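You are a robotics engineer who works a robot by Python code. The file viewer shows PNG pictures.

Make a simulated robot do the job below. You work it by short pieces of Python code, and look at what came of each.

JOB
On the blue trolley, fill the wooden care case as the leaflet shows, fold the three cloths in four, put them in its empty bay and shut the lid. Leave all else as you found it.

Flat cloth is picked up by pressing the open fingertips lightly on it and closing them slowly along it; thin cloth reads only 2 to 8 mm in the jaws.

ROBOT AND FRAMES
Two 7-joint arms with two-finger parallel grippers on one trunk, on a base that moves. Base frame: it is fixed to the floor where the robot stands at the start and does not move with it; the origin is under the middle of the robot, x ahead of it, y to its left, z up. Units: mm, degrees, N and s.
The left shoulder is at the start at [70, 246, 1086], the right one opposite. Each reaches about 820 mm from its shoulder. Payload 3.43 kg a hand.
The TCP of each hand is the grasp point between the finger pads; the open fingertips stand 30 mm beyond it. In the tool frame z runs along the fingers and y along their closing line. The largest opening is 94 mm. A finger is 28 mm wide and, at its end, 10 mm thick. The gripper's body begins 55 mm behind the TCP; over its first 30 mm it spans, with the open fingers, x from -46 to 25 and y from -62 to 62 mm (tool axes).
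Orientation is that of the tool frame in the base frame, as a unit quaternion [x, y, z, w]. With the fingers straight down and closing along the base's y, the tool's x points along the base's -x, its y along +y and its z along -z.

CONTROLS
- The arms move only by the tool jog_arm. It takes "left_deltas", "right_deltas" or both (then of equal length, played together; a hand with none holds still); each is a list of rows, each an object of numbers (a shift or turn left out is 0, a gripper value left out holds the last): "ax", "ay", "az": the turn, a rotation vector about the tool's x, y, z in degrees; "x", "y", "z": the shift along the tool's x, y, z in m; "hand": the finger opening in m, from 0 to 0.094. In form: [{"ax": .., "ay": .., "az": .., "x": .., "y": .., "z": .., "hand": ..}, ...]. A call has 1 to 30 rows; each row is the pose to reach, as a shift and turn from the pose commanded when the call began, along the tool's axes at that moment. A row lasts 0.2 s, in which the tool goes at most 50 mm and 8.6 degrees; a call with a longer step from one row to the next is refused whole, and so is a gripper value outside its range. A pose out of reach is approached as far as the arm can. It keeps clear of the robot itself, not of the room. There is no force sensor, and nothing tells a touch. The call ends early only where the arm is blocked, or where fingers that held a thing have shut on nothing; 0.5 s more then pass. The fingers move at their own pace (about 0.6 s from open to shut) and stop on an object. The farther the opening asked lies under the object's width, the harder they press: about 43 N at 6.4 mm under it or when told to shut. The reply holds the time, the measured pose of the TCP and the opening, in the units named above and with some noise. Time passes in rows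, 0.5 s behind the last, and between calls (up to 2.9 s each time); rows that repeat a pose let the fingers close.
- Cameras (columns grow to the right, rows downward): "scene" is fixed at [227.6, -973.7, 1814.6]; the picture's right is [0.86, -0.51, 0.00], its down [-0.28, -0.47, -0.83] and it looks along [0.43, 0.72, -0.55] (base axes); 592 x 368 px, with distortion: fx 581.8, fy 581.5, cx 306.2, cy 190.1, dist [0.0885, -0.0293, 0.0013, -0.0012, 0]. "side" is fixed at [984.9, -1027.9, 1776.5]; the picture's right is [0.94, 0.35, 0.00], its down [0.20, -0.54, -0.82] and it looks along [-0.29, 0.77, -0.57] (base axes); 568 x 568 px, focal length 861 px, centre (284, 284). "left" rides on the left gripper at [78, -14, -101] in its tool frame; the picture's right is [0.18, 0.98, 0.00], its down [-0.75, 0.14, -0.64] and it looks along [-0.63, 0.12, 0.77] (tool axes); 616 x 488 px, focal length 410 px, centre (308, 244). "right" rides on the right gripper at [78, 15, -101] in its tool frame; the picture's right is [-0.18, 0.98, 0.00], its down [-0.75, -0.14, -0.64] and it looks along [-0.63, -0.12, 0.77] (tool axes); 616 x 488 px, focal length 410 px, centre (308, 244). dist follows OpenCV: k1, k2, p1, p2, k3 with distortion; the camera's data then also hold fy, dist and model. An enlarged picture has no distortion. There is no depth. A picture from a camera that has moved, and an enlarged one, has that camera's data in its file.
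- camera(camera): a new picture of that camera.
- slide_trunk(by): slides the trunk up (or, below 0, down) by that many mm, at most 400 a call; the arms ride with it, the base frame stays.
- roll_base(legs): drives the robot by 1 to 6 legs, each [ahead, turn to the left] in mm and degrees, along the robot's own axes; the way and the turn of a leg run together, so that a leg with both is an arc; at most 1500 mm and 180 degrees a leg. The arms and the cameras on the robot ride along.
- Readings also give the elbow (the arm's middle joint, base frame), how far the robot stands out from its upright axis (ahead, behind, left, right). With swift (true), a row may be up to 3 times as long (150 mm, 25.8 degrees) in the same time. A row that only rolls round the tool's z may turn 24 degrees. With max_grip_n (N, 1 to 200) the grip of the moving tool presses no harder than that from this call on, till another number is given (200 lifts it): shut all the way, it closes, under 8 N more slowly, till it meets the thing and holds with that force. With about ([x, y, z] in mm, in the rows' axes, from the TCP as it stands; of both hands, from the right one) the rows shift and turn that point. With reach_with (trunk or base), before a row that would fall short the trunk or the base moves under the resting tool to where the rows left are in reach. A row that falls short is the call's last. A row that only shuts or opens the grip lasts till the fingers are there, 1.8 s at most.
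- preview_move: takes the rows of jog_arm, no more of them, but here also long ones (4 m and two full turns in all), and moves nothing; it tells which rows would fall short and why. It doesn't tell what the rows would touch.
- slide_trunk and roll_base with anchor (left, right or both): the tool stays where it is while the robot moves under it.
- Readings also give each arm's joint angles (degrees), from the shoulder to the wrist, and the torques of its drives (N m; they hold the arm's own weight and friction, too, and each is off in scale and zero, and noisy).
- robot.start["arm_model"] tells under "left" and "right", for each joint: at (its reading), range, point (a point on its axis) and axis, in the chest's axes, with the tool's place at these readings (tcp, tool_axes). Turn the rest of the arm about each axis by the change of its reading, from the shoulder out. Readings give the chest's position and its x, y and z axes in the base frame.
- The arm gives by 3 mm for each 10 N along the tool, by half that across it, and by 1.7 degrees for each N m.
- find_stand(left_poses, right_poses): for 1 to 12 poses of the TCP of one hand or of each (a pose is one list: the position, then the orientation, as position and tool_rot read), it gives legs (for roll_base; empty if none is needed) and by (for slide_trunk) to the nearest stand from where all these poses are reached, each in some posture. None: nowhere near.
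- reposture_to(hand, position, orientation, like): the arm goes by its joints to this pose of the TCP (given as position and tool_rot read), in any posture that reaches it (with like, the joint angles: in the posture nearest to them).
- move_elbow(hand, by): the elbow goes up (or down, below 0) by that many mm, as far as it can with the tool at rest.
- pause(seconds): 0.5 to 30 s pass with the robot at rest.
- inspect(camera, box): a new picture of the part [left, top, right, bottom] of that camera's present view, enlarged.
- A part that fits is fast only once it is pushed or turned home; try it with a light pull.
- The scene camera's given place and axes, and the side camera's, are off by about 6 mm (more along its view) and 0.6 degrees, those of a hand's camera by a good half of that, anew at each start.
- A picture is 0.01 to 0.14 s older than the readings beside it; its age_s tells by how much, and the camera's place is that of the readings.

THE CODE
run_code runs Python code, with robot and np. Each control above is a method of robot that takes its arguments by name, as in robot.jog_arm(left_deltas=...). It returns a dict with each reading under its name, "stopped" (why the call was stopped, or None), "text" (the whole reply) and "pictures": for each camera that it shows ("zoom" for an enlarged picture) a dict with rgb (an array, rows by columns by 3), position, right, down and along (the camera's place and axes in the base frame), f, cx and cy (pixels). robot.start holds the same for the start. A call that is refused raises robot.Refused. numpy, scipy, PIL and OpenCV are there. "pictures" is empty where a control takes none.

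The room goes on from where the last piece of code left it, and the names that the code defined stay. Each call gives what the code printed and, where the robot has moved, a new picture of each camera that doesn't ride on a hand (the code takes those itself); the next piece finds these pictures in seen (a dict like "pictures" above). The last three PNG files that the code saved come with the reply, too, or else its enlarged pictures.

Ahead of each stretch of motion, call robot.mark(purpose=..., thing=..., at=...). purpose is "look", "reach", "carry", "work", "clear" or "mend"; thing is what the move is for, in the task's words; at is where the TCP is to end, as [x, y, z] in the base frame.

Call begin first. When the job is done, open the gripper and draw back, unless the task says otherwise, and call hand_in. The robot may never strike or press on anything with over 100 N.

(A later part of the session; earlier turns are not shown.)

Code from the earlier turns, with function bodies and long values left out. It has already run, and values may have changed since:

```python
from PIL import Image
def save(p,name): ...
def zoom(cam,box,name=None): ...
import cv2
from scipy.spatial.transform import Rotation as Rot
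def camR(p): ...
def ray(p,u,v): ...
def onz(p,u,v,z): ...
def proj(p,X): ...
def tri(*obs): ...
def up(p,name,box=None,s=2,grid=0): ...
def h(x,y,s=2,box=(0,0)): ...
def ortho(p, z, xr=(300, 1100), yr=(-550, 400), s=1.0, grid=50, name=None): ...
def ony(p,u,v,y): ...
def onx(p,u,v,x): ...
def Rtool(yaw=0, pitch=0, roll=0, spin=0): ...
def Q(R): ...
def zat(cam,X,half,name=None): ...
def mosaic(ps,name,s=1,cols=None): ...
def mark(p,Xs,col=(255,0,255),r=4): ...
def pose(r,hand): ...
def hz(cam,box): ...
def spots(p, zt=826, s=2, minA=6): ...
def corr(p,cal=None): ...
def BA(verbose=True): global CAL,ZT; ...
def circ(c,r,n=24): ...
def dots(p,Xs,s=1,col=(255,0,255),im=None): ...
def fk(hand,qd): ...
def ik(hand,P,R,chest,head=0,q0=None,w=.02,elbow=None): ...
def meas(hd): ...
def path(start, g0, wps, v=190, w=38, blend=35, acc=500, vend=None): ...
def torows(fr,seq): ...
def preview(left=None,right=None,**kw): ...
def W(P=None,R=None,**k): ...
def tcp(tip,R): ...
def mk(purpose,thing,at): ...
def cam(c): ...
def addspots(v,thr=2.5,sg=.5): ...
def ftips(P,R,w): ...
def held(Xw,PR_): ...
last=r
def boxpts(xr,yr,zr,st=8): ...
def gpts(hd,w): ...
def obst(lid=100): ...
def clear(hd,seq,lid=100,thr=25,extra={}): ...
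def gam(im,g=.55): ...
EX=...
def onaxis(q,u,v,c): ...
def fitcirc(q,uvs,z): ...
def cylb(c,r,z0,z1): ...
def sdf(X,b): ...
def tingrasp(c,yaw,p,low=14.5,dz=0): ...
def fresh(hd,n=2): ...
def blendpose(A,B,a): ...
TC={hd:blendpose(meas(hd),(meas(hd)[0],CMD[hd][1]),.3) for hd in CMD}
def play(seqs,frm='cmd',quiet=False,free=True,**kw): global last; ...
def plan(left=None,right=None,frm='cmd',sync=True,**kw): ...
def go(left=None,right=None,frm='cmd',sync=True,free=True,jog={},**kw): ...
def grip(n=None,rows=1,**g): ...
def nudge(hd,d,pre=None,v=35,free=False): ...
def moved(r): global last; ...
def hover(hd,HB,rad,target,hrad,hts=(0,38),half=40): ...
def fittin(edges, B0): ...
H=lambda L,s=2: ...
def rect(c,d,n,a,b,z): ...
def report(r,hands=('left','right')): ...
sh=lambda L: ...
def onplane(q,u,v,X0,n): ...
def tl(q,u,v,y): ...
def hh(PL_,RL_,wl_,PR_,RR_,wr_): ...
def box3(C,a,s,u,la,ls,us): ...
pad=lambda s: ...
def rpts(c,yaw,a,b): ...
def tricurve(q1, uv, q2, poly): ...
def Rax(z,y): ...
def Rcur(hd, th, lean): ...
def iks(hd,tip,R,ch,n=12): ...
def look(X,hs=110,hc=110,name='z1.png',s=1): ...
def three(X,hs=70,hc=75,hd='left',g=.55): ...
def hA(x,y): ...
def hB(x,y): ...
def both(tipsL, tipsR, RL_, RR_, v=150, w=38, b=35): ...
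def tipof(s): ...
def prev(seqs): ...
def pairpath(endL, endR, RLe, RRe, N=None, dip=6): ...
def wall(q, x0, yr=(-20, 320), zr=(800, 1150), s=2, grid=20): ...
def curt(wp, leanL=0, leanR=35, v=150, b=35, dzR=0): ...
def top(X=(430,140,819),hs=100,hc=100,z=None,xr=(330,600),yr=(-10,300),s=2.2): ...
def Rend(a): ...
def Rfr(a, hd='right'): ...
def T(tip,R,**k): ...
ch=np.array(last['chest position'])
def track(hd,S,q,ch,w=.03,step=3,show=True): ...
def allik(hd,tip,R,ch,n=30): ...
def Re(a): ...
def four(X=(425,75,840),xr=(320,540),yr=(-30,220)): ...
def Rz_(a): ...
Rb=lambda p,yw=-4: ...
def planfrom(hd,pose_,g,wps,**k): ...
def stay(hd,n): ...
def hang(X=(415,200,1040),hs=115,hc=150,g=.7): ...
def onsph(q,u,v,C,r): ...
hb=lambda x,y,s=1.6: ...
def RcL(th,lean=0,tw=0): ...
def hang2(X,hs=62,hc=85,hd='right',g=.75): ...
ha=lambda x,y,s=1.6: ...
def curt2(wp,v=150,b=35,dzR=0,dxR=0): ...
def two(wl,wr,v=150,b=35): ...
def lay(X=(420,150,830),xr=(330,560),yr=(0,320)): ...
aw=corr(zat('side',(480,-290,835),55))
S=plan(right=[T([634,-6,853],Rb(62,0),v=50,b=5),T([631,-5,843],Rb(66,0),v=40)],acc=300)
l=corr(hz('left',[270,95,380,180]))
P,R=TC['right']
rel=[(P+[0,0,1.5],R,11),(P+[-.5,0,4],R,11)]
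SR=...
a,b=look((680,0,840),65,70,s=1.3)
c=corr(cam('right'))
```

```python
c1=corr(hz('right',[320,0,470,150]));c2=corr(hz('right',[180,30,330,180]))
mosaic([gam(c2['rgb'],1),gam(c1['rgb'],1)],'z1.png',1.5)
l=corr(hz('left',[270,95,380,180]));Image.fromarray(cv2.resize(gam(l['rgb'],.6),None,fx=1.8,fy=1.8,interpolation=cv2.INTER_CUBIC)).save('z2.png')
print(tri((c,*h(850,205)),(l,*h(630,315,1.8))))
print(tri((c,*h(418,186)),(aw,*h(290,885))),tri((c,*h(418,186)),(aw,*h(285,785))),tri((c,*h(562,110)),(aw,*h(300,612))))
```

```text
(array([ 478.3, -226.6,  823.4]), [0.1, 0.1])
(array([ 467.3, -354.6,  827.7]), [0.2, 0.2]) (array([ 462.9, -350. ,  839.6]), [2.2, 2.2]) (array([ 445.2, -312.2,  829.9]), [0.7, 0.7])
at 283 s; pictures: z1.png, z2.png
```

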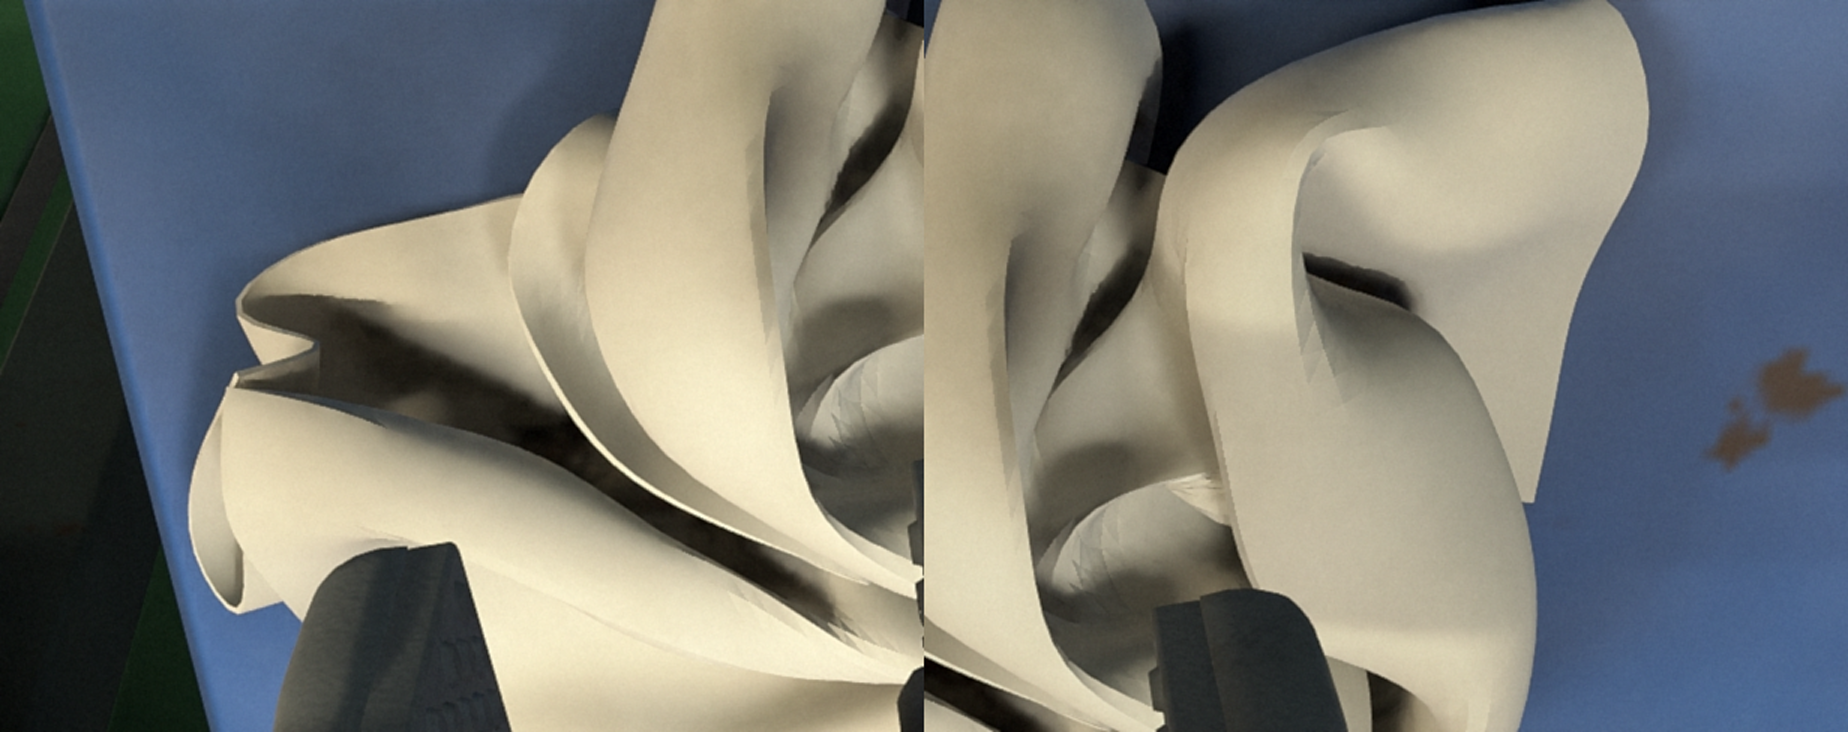

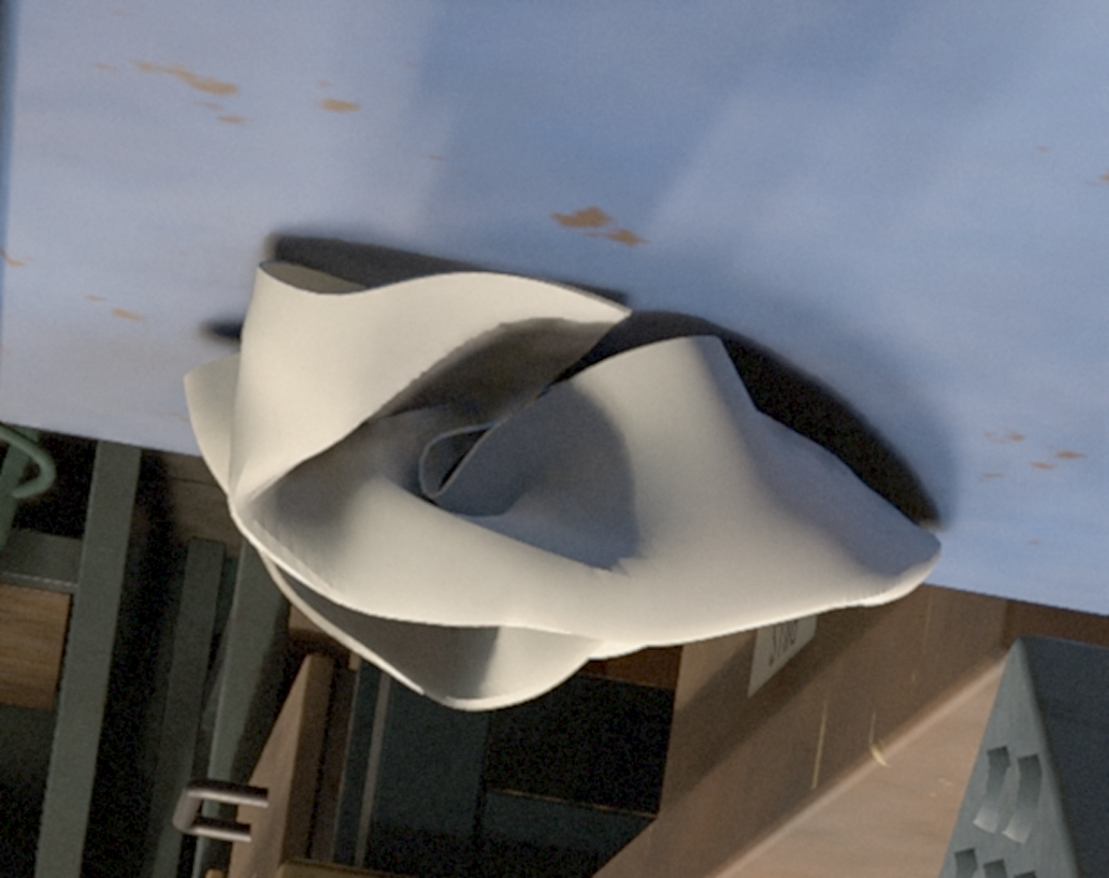

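```python
hc=lambda x,y:(h(x,y,1.5)[0]-616,h(x,y,1.5)[1])
print('cam',c1['position'])
for p in[(1415,312),(1460,360),(1500,450),(1525,510),(1536,620),(1525,720)]: print('fold',p,[onz(c1,*hc(*p),z).round().tolist() for z in(845,855,862)])
for p in[(1534,501),(1555,400),(1575,300),(1610,225),(1640,170),(1648,100),(1615,5)]: print('edge',p,[onz(c1,*hc(*p),z).round().tolist() for z in(821,830)])
E=np.array([h(*p,1.8) for p in[(630,315),(580,297),(520,280),(460,273),(400,283),(350,294),(300,291),(265,275),(260,265)]])
for p in[(1555,400),(1575,300),(1610,225),(1640,170),(1648,100),(1615,5)]: print(p,tricurve(c1,hc(*p),l,E))
mosaic([gam(ortho(c,z,(390,580),(-380,-190),3.5,grid=20),.9) for z in(822,855)],'z1.png')
```

```text
cam [ 350.3 -301.5 1051.1]
fold (1415, 312) [[445.0, -250.0, 845.0], [440.0, -253.0, 855.0], [437.0, -255.0, 862.0]]
fold (1460, 360) [[450.0, -245.0, 845.0], [445.0, -247.0, 855.0], [442.0, -249.0, 862.0]]
fold (1500, 450) [[460.0, -238.0, 845.0], [455.0, -241.0, 855.0], [451.0, -244.0, 862.0]]
fold (1525, 510) [[468.0, -234.0, 845.0], [462.0, -237.0, 855.0], [458.0, -240.0, 862.0]]
fold (1536, 620) [[482.0, -230.0, 845.0], [475.0, -233.0, 855.0], [471.0, -236.0, 862.0]]
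fold (1525, 720) [[496.0, -228.0, 845.0], [489.0, -232.0, 855.0], [484.0, -235.0, 862.0]]
edge (1534, 501) [[480.0, -225.0, 821.0], [475.0, -228.0, 830.0]]
edge (1555, 400) [[467.0, -226.0, 821.0], [462.0, -229.0, 830.0]]
edge (1575, 300) [[455.0, -226.0, 821.0], [451.0, -229.0, 830.0]]
edge (1610, 225) [[446.0, -224.0, 821.0], [443.0, -227.0, 830.0]]
edge (1640, 170) [[440.0, -222.0, 821.0], [437.0, -225.0, 830.0]]
edge (1648, 100) [[433.0, -223.0, 821.0], [430.0, -226.0, 830.0]]
edge (1615, 5) [[424.0, -229.0, 821.0], [421.0, -231.0, 830.0]]
(1555, 400) (array([ 466.5, -225.9,  821.8]), [0.1, 0.1])
(1575, 300) (array([ 454.6, -226.1,  821.6]), [0.0, 0.0])
(1610, 225) (array([ 445.1, -224.9,  824.4]), [0.1, 0.1])
(1640, 170) (array([ 437.9, -224.1,  827.5]), [0.0, 0.0])
(1648, 100) (array([ 430.5, -225.4,  828.8]), [0.0, 0.0])
(1615, 5) (array([ 422.2, -230.2,  826.4]), [0.0, 0.0])
at 283 s; pictures: z1.png
```

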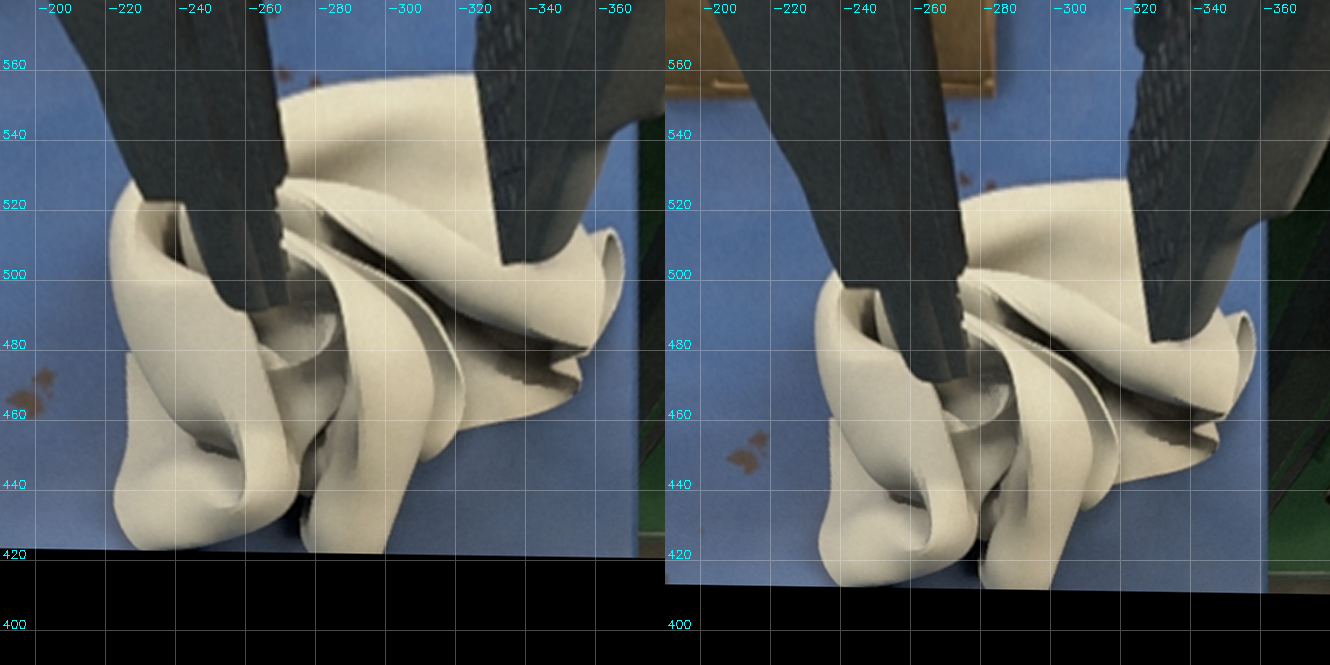

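```python
u=np.array([np.cos(np.radians(22)),np.sin(np.radians(22)),0]);n=np.array([-u[1],u[0],0])
RK=Rot.from_rotvec(n*np.radians(.7)).as_matrix()@Rtool(112,0)
print('outer lower by',-(RK@[0,-20,0])[2],(RK@[0,-1,0]).round(2))
K=np.array([462.9,-225.6,0])
S=plan(right=[T(K+5*n+[0,0,890],RK,g=30,b=12),T(K+4.5*n+[0,0,829],RK,g=30,v=70,b=3),T(K+[0,0,826],RK,g=30,v=25)])
prev(S);clear('right',S['right'],extra={k:v for k,v in EX.items() if k!='wcloth'})
mk('reach','white cloth',S['right'][-1][0])
r=play(S)
l=corr(hz('left',[270,95,380,180]));c=corr(cam('right'))
Image.fromarray(cv2.resize(gam(l['rgb'],.6),None,fx=1.8,fy=1.8,interpolation=cv2.INTER_CUBIC)).save('z1.png')
Image.fromarray(cv2.resize(gam(c['rgb'],.8),None,fx=2,fy=2,interpolation=cv2.INTER_CUBIC)).save('z2.png')
```

```text
outer lower by 0.24434001670494337 [ 0.9  0.4 -0. ]
20 rows: every row is in reach
right 20 rows; near: {('fing', 'table'): (6.4, 19)}
right at [ 463.5 -225.6  856.6] err [ 0.3 -0.1  0.6] rot err [0.1 0.1 0. ] w 30.0 elbow [282.0, -490.1, 1140.0] q [77.7, 44.5, 80.9, 102.6, -75.6, -89.9, -25.3]
t 287.4 chest [-6.9, -59.9, 1193.0] stopped None
   NOTE ["right joints allow a turn about the tool's z of: [200.0, -150.0]"]
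at 287 s; pictures: scene, side, z1.png, z2.png
```

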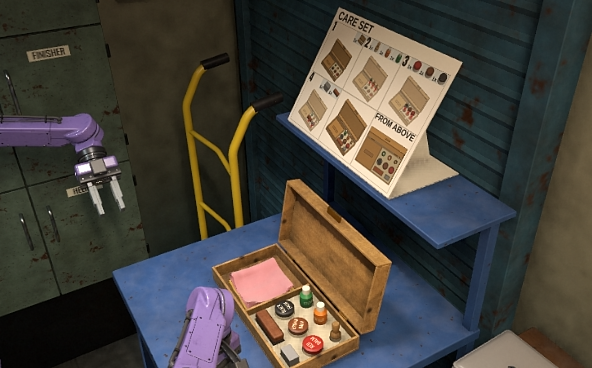

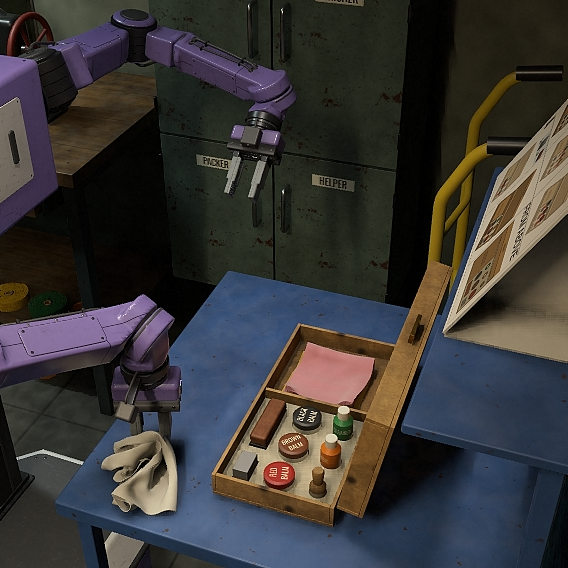

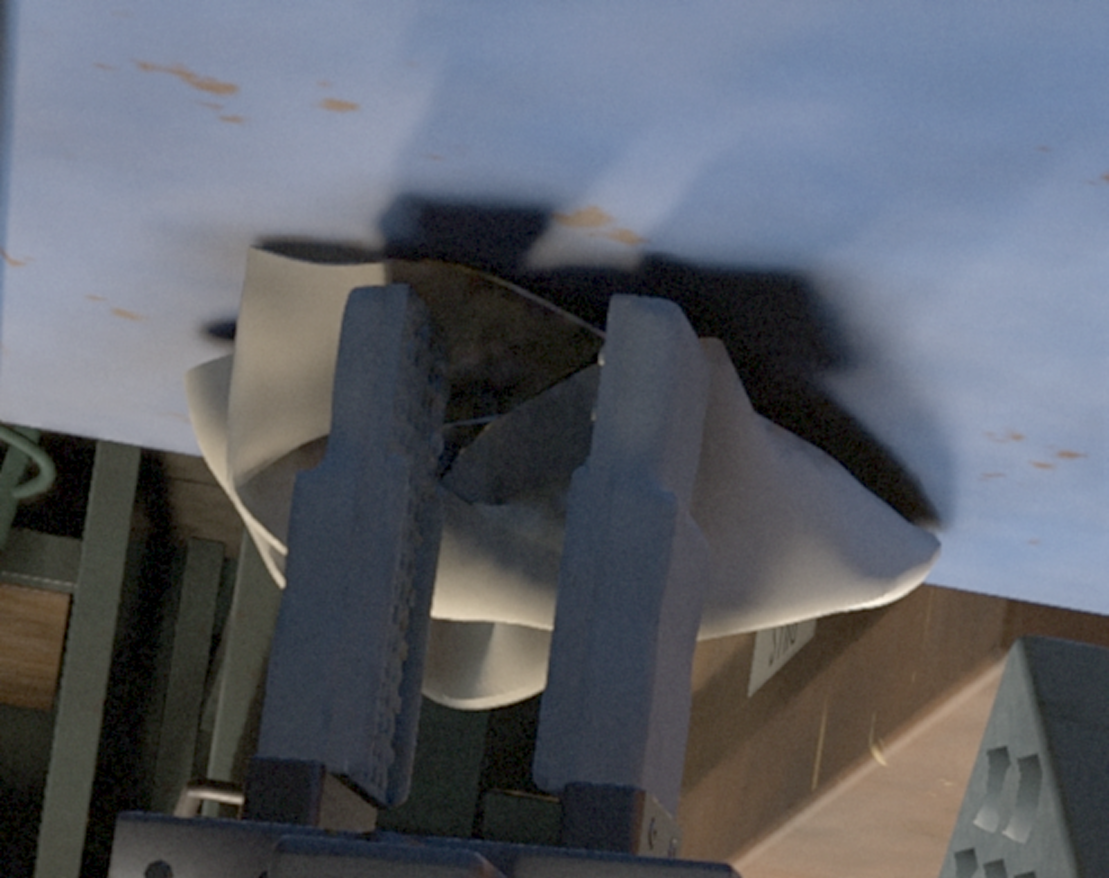

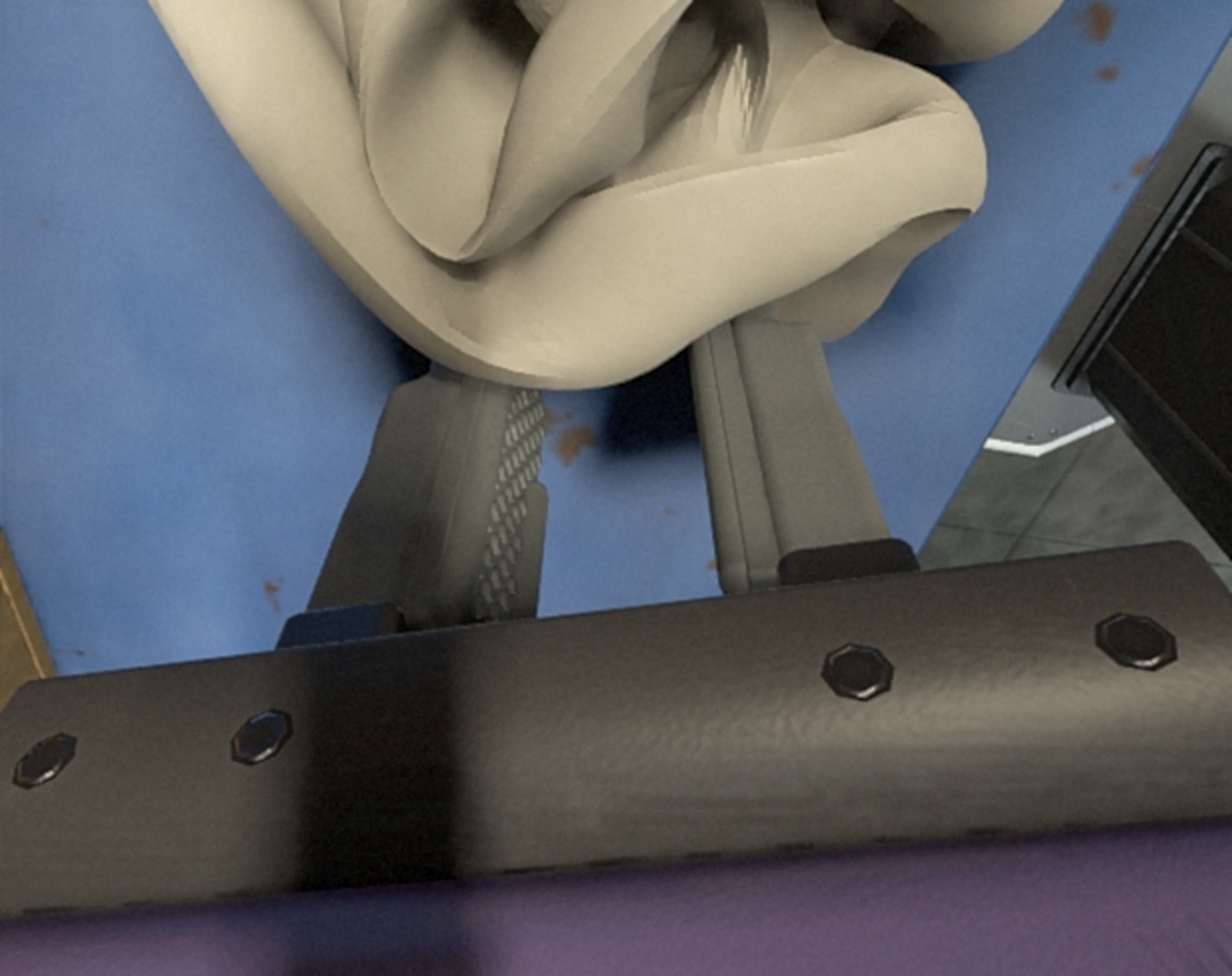

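```python
P,R=TC['right'];P0=P.copy();P0[2]=819.3+30
S=[(P0+[0,0,3.5],R,30),(P0+[0,0,1],R,30),(P0,R,30),(P0+[0,0,-.1],R,30)]+[(P0+[0,0,dz],R,g) for dz,g in((-.3,25),(-.2,20),(-.3,15),(-.2,10),(0,5),(.2,0),(.2,0))]
r=play({'right':S},free=False)
l=corr(hz('left',[280,105,360,170]));c=corr(cam('right'))
Image.fromarray(cv2.resize(gam(l['rgb'],.45),None,fx=1.8,fy=1.8,interpolation=cv2.INTER_CUBIC)).save('z1.png')
Image.fromarray(cv2.resize(gam(c['rgb'],.7),None,fx=2,fy=2,interpolation=cv2.INTER_CUBIC)).save('z2.png')
```

```text
right at [ 463.1 -225.5  851. ] err [-0.3  0.   1.5] rot err [ 0.1 -0.   0.2] w 1.6 elbow [282.0, -489.0, 1138.0] q [77.3, 44.3, 80.4, 102.3, -76.6, -88.9, -25.7]
t 290.4 chest [-7.4, -59.7, 1193.0] stopped None
   NOTE ["right joints allow a turn about the tool's z of: [200.0, -150.0]"]
at 290 s; pictures: scene, side, z1.png, z2.png
```

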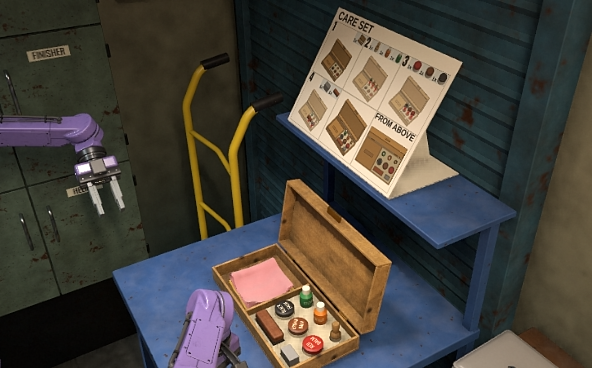

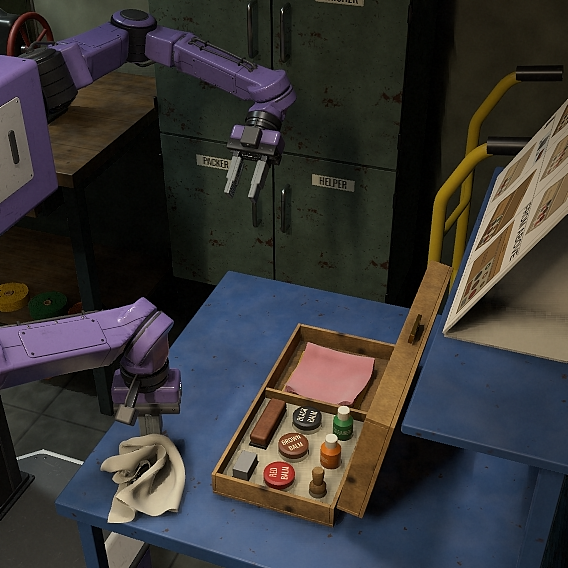

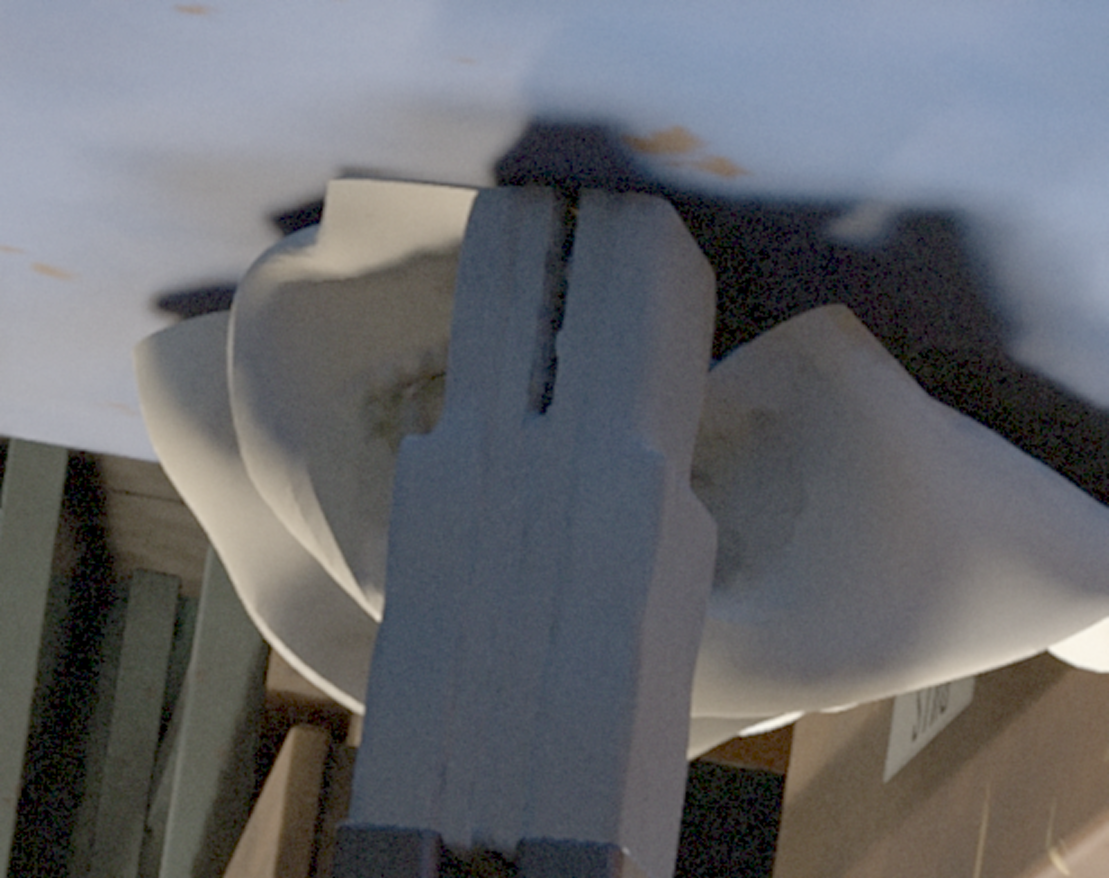

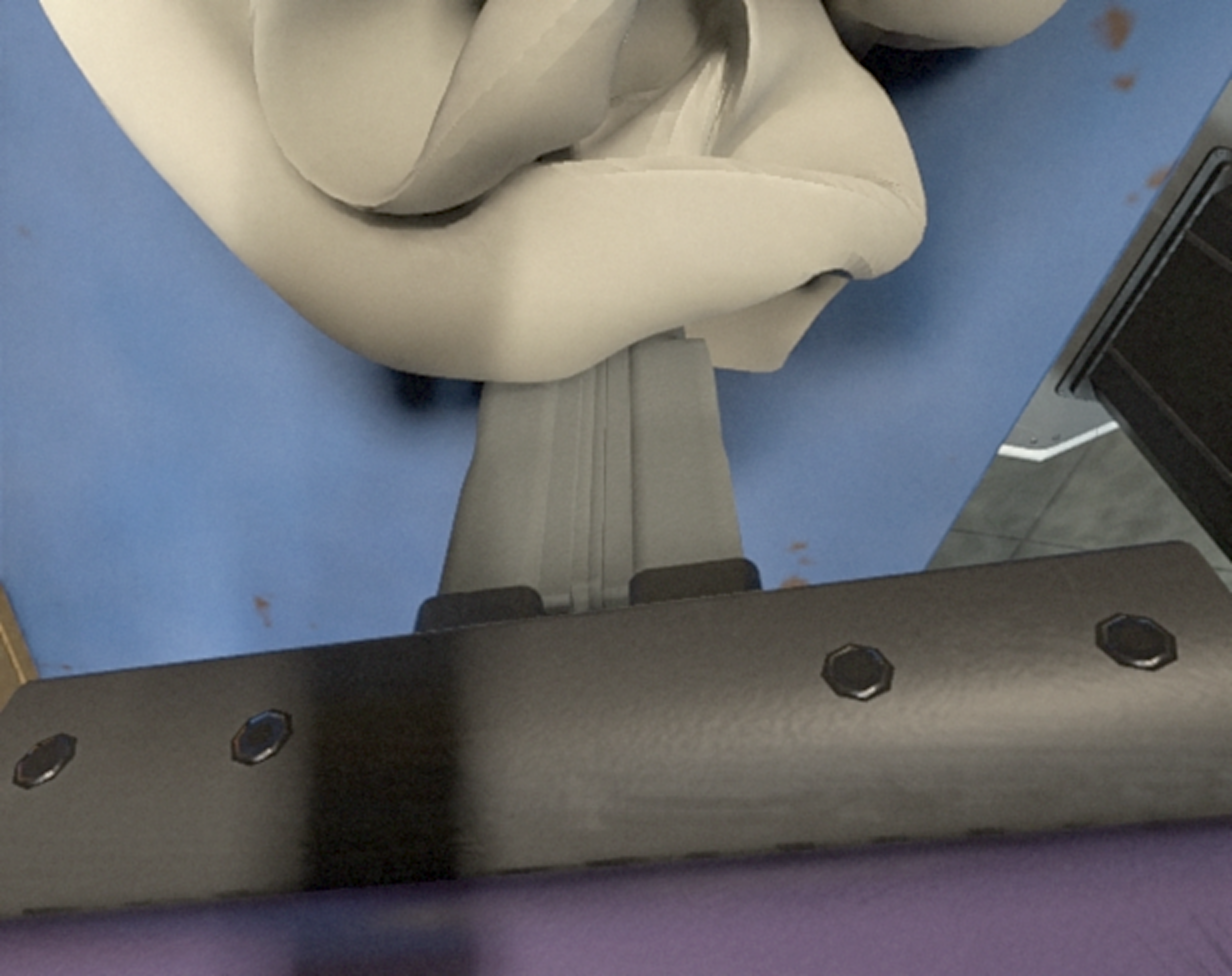

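```python
S=plan(right=[T([461,-222,870],RK,v=100,b=20),T([450,-190,1030],Rtool(105,0),v=170,b=70),T([420,30,1160],Rtool(92,0),v=160,b=35),T([420,30,1195],Rtool(90,0),v=80)],
       left=[T([415,215,990],Rtool(-90,78),g=38)],acc=300)
prev(S);print(min(hh(*l_,*r_) for l_,r_ in zip(S['left'],S['right'])))
mk('work','white cloth',S['right'][-1][0])
r=play(S)
```

```text
20 rows: every row is in reach
234.6
left at [415.5 244.4 995.8] err [ 0.5  0.1 -0.4] rot err [ 0.1  0.1 -0.1] w 37.1 elbow [117.0, 472.0, 1184.0] q [99.5, 85.0, 54.4, 98.0, 16.8, -86.2, -88.6]
right at [ 419.8   29.8 1224.6] err [-0.2 -0.2 -0.4] rot err [-0.  -0.2  0.2] w 1.6 elbow [300.0, -280.0, 1358.0] q [125.1, 0.3, 86.1, 72.8, -14.8, -119.5, 23.5]
t 294.9 chest [-6.7, -59.5, 1192.7] stopped None
   NOTE ["left joints allow a turn about the tool's z of: [80.0, -260.0]", "right joints allow a turn about the tool's z of: [180.0, -230.0]"]
at 295 s; pictures: scene, side
```

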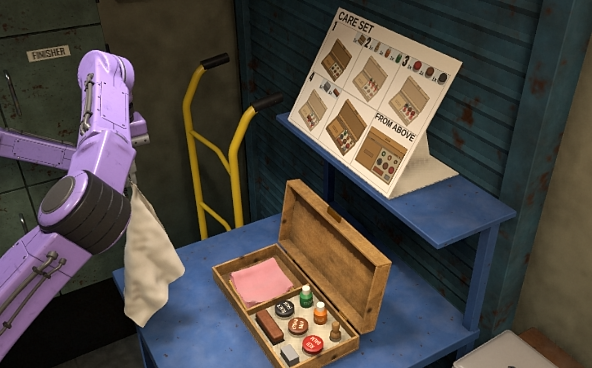

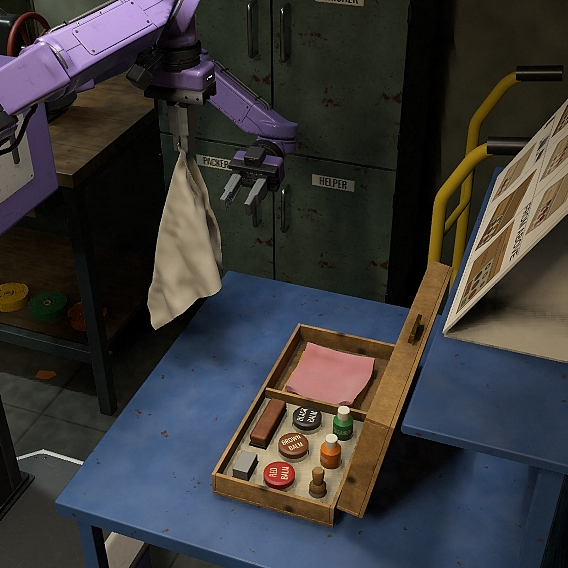

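```python
a,b,c,d=hang((420,35,1040),125,150,.8)
```

```text
at 296 s; pictures: z1.png, z2.png
```

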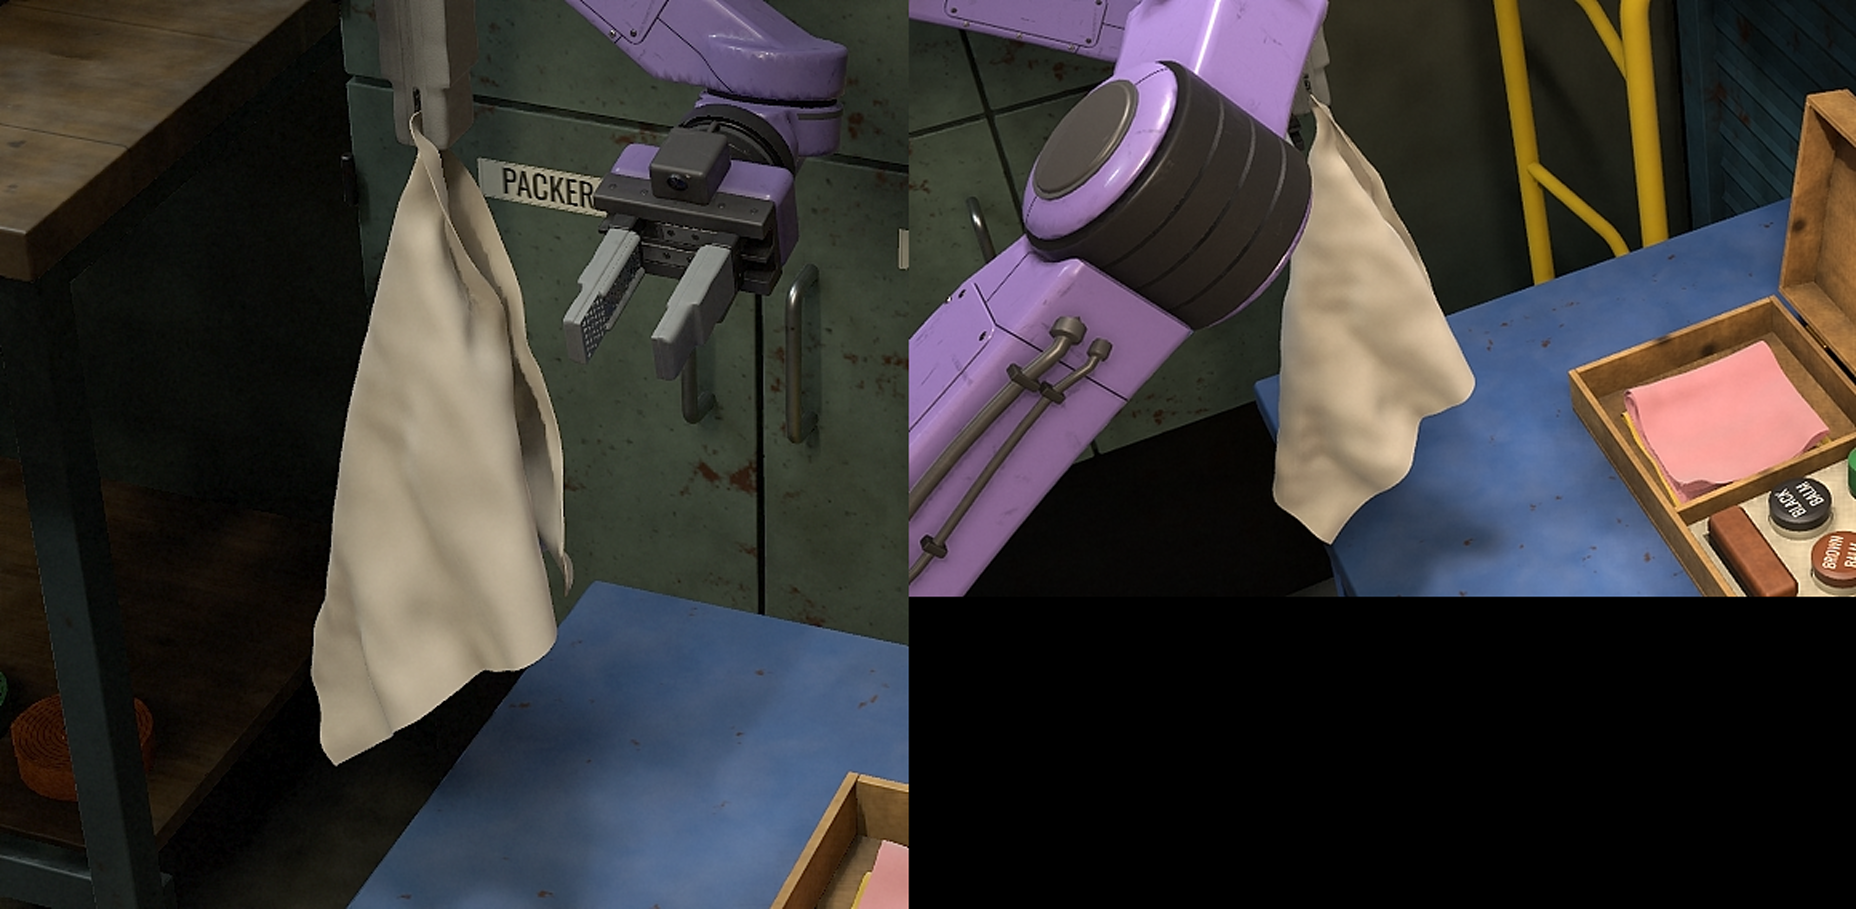

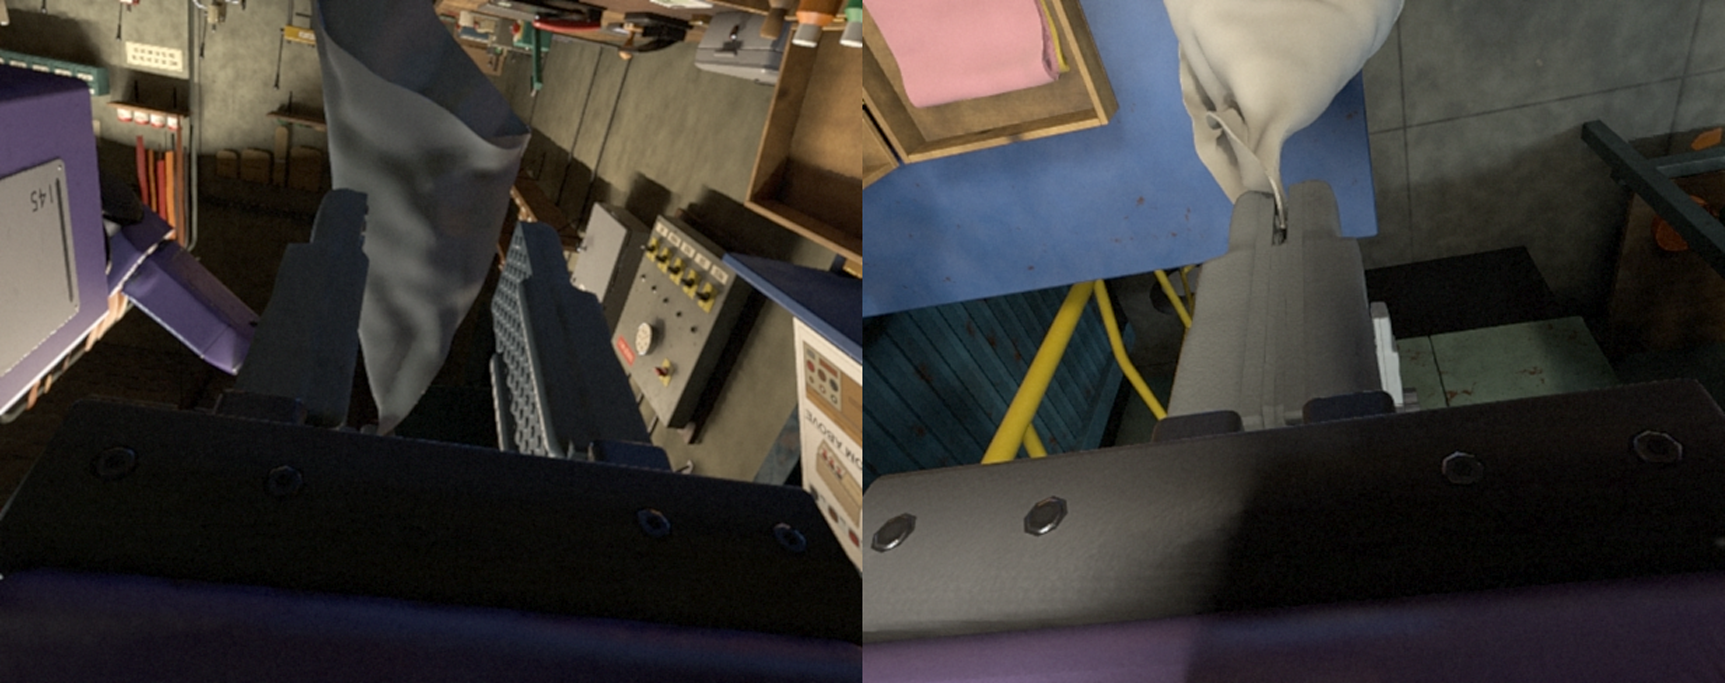

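```python
a=corr(zat('side',(470,40,990),50));b=corr(zat('scene',(470,40,990),65));c=corr(hz('left',[220,10,440,230]));d=corr(hz('right',[190,0,370,180]))
mosaic([gam(a['rgb'],.8),gam(b['rgb'],1)],'z1.png',1.6);mosaic([gam(c['rgb'],.5),gam(d['rgb'],.9)],'z2.png',1.5)
```

```text
at 297 s; pictures: z1.png, z2.png
```

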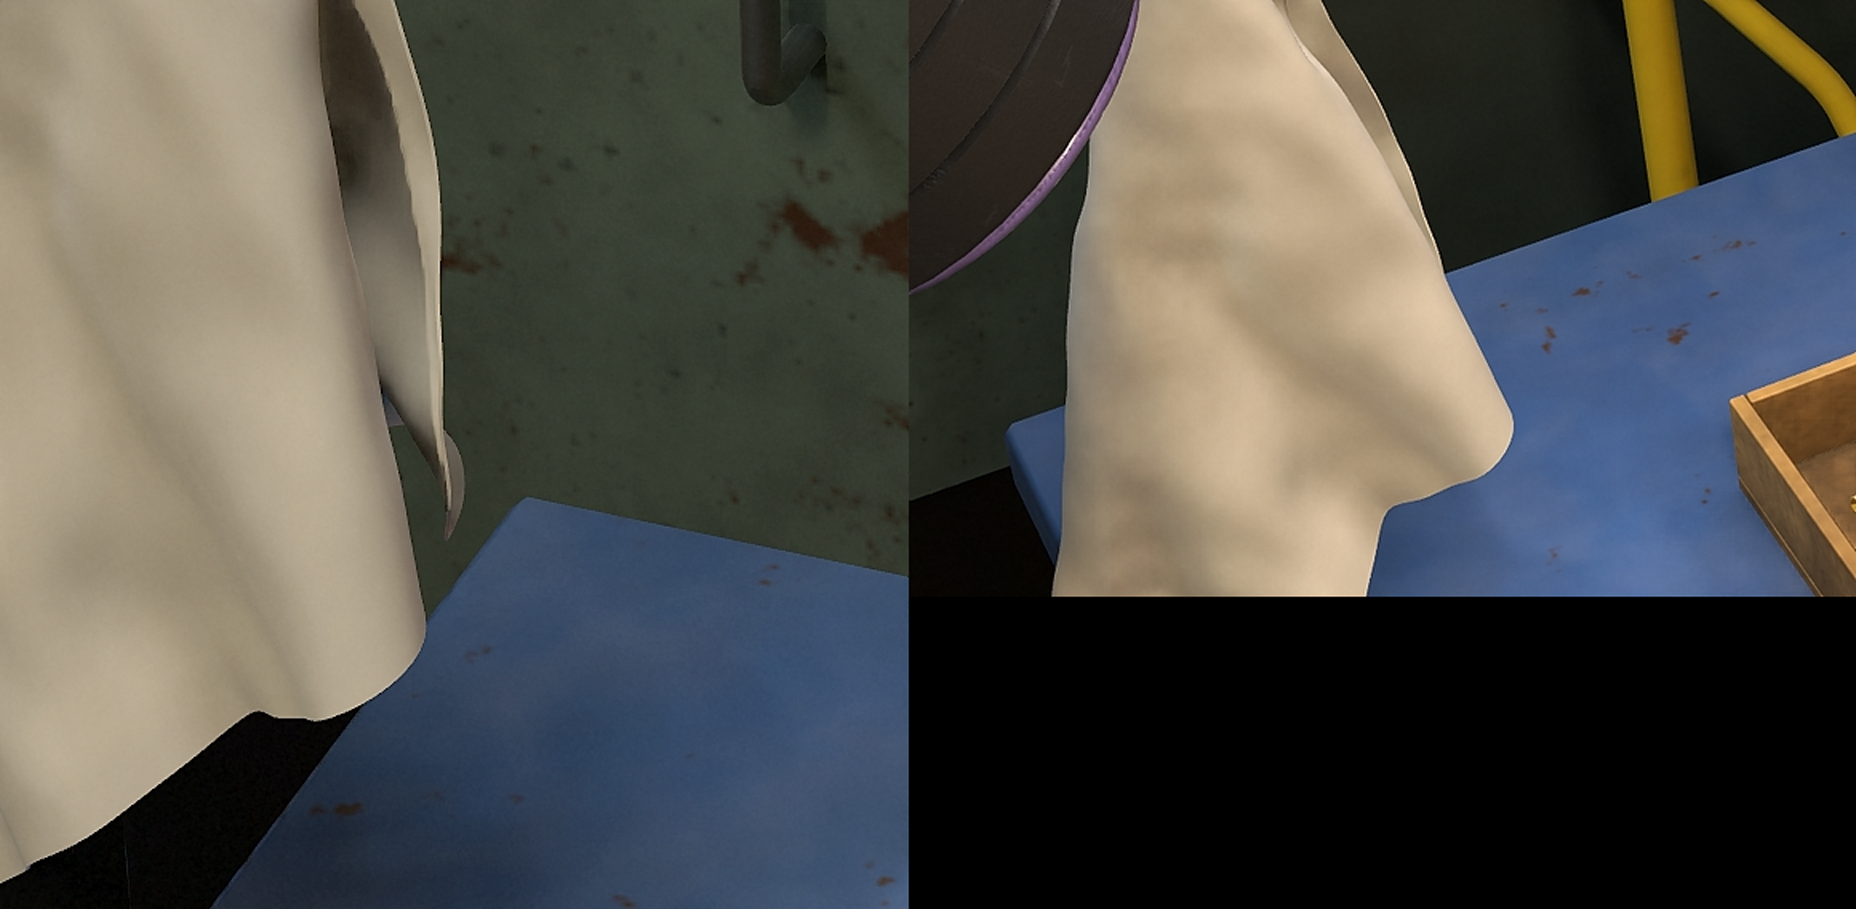

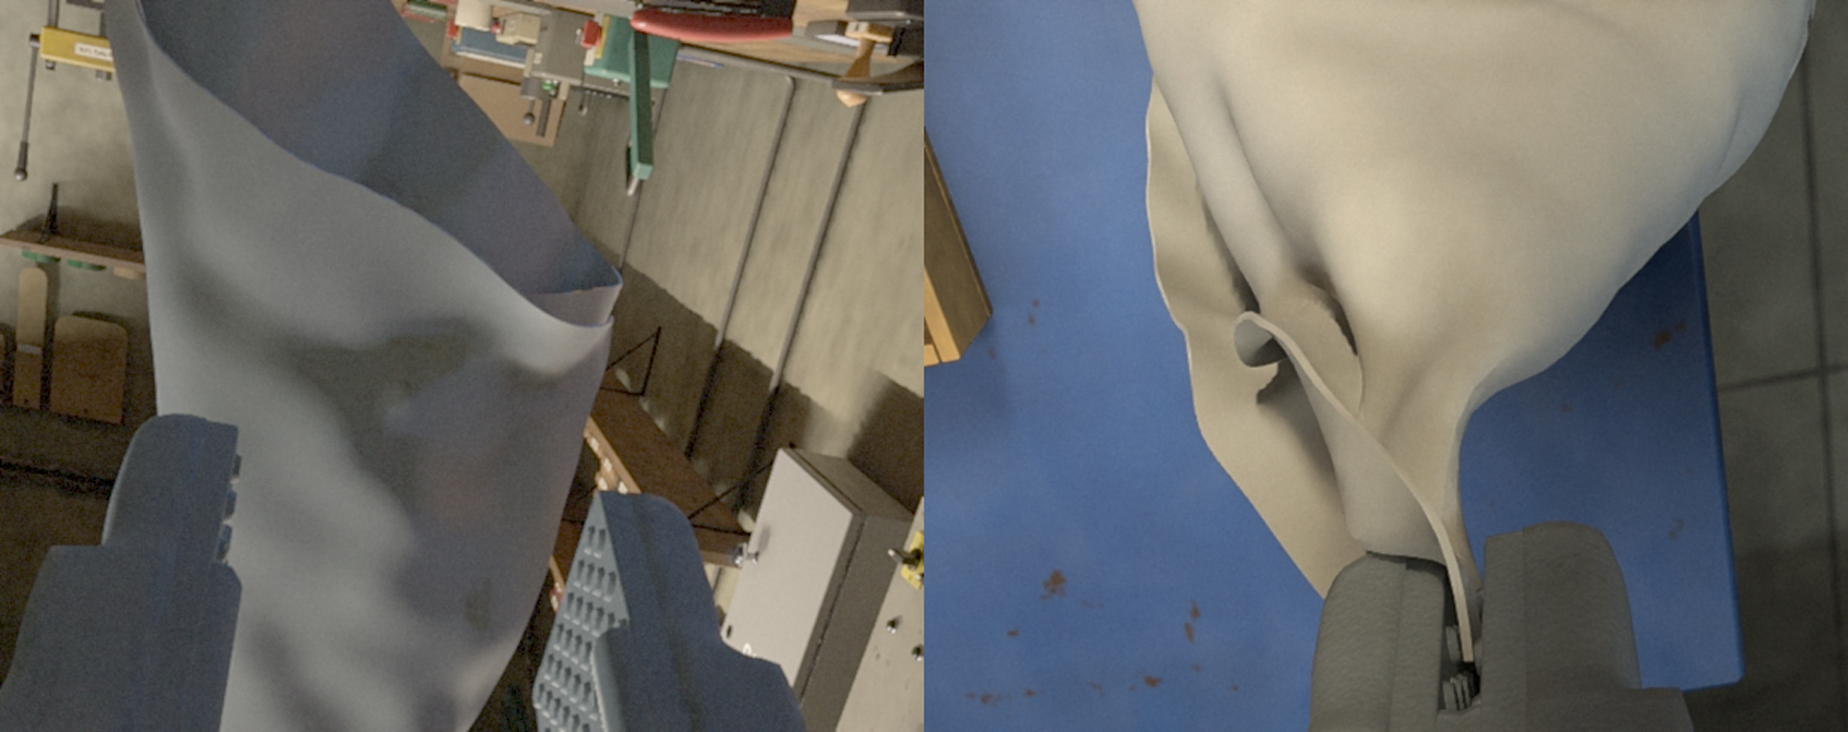

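```python
G=tipof(meas('right'))
print('corner',tri((a,*ha(447,540)),(d,*hc(1153,80))),onsph(a,*ha(447,540),G,225),onsph(a,*ha(447,540),G,235),onsph(a,*ha(447,540),G,245))
print('curl',tri((a,*ha(425,630)),(b,*hb(1513,425))),tri((a,*ha(425,630)),(c,*h(621,275,1.5))))
print('flap rear',tri((a,*ha(463,480)),(c,*h(608,325,1.5))))
E=np.array([ha(*p) for p in[(398,0),(425,90),(440,200),(441,300),(444,430),(450,500),(447,540)]])
for p in[(1152,85),(1146,130),(1148,200),(1158,280),(1185,330),(1198,430)]: print(p,tricurve(d,hc(*p),a,E))
```

```text
corner (array([480. ,  12.6, 986.3]), [3.0, 3.0]) [array([ 544.2, -125.6, 1089.6]), array([471.5,  23.7, 975.7])] [array([ 551.7, -141. , 1101.3]), array([464. ,  39.1, 964. ])] [array([ 558.3, -154.6, 1111.7]), array([457.4,  52.7, 953.6])]
curl (array([483.2, -14.9, 978.8]), [4.6, 4.6]) (array([480.4,  -6.3, 977.9]), [0.4, 0.4])
flap rear (array([472.4,  29.2, 985.7]), [0.3, 0.3])
(1152, 85) (array([ 478. ,   11.6, 1008.3]), [0.0, 0.0])
(1146, 130) (array([ 477.1,   14.8, 1025.7]), [0.0, 0.0])
(1148, 200) (array([ 475.1,   20.5, 1046.3]), [0.0, 0.0])
(1158, 280) (array([ 470.6,   25.3, 1072.7]), [0.0, 0.0])
(1185, 330) (array([ 465.5,   28.9, 1085.1]), [0.3, 0.3])
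(1198, 430) (array([ 464.8,   40.5, 1081.4]), [5.3, 5.3])
at 297 s; pictures: none, as the robot has not moved
```

```python
S=plan(right=[T([420,30,1195],Rcur('right',0,50))],acc=200);prev(S)
mk('work','white cloth',S['right'][-1][0])
r=play(S)
```

```text
9 rows: every row is in reach
right at [ 419.6    6.2 1214.5] err [-0.4 -0.8  0.2] rot err [-0.1  0.1  0.2] w 1.6 elbow [317.0, -441.0, 1233.0] q [96.6, 32.8, 106.2, 107.0, -47.2, -69.0, 3.6]
t 299.6 chest [-6.9, -60.3, 1194.6] stopped None
   NOTE ["right joints allow a turn about the tool's z of: [250.0, -200.0]"]
at 300 s; pictures: scene, side
```

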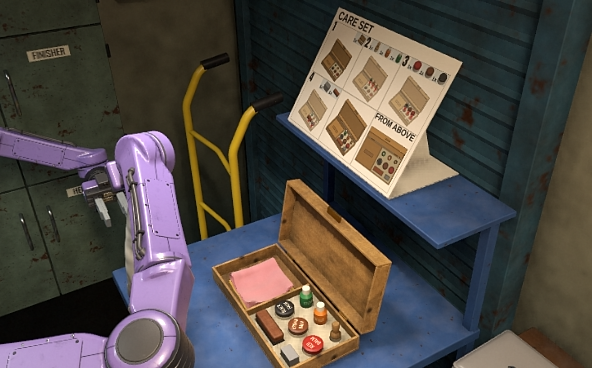

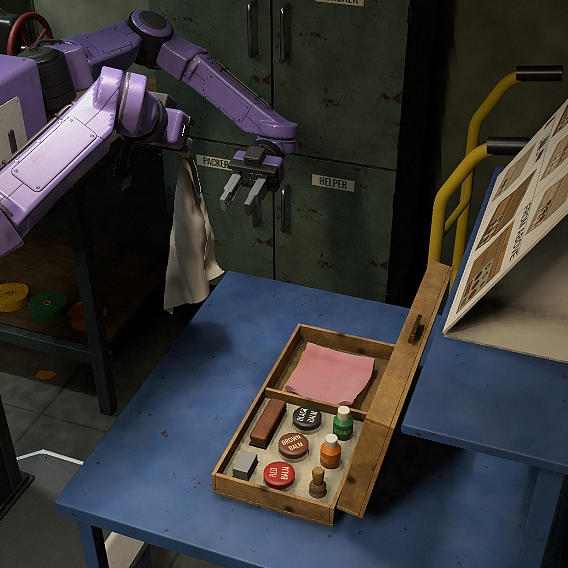

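```python
a,b,c,d=hang((430,35,1030),110,135,.7)
```

```text
at 301 s; pictures: z1.png, z2.png
```

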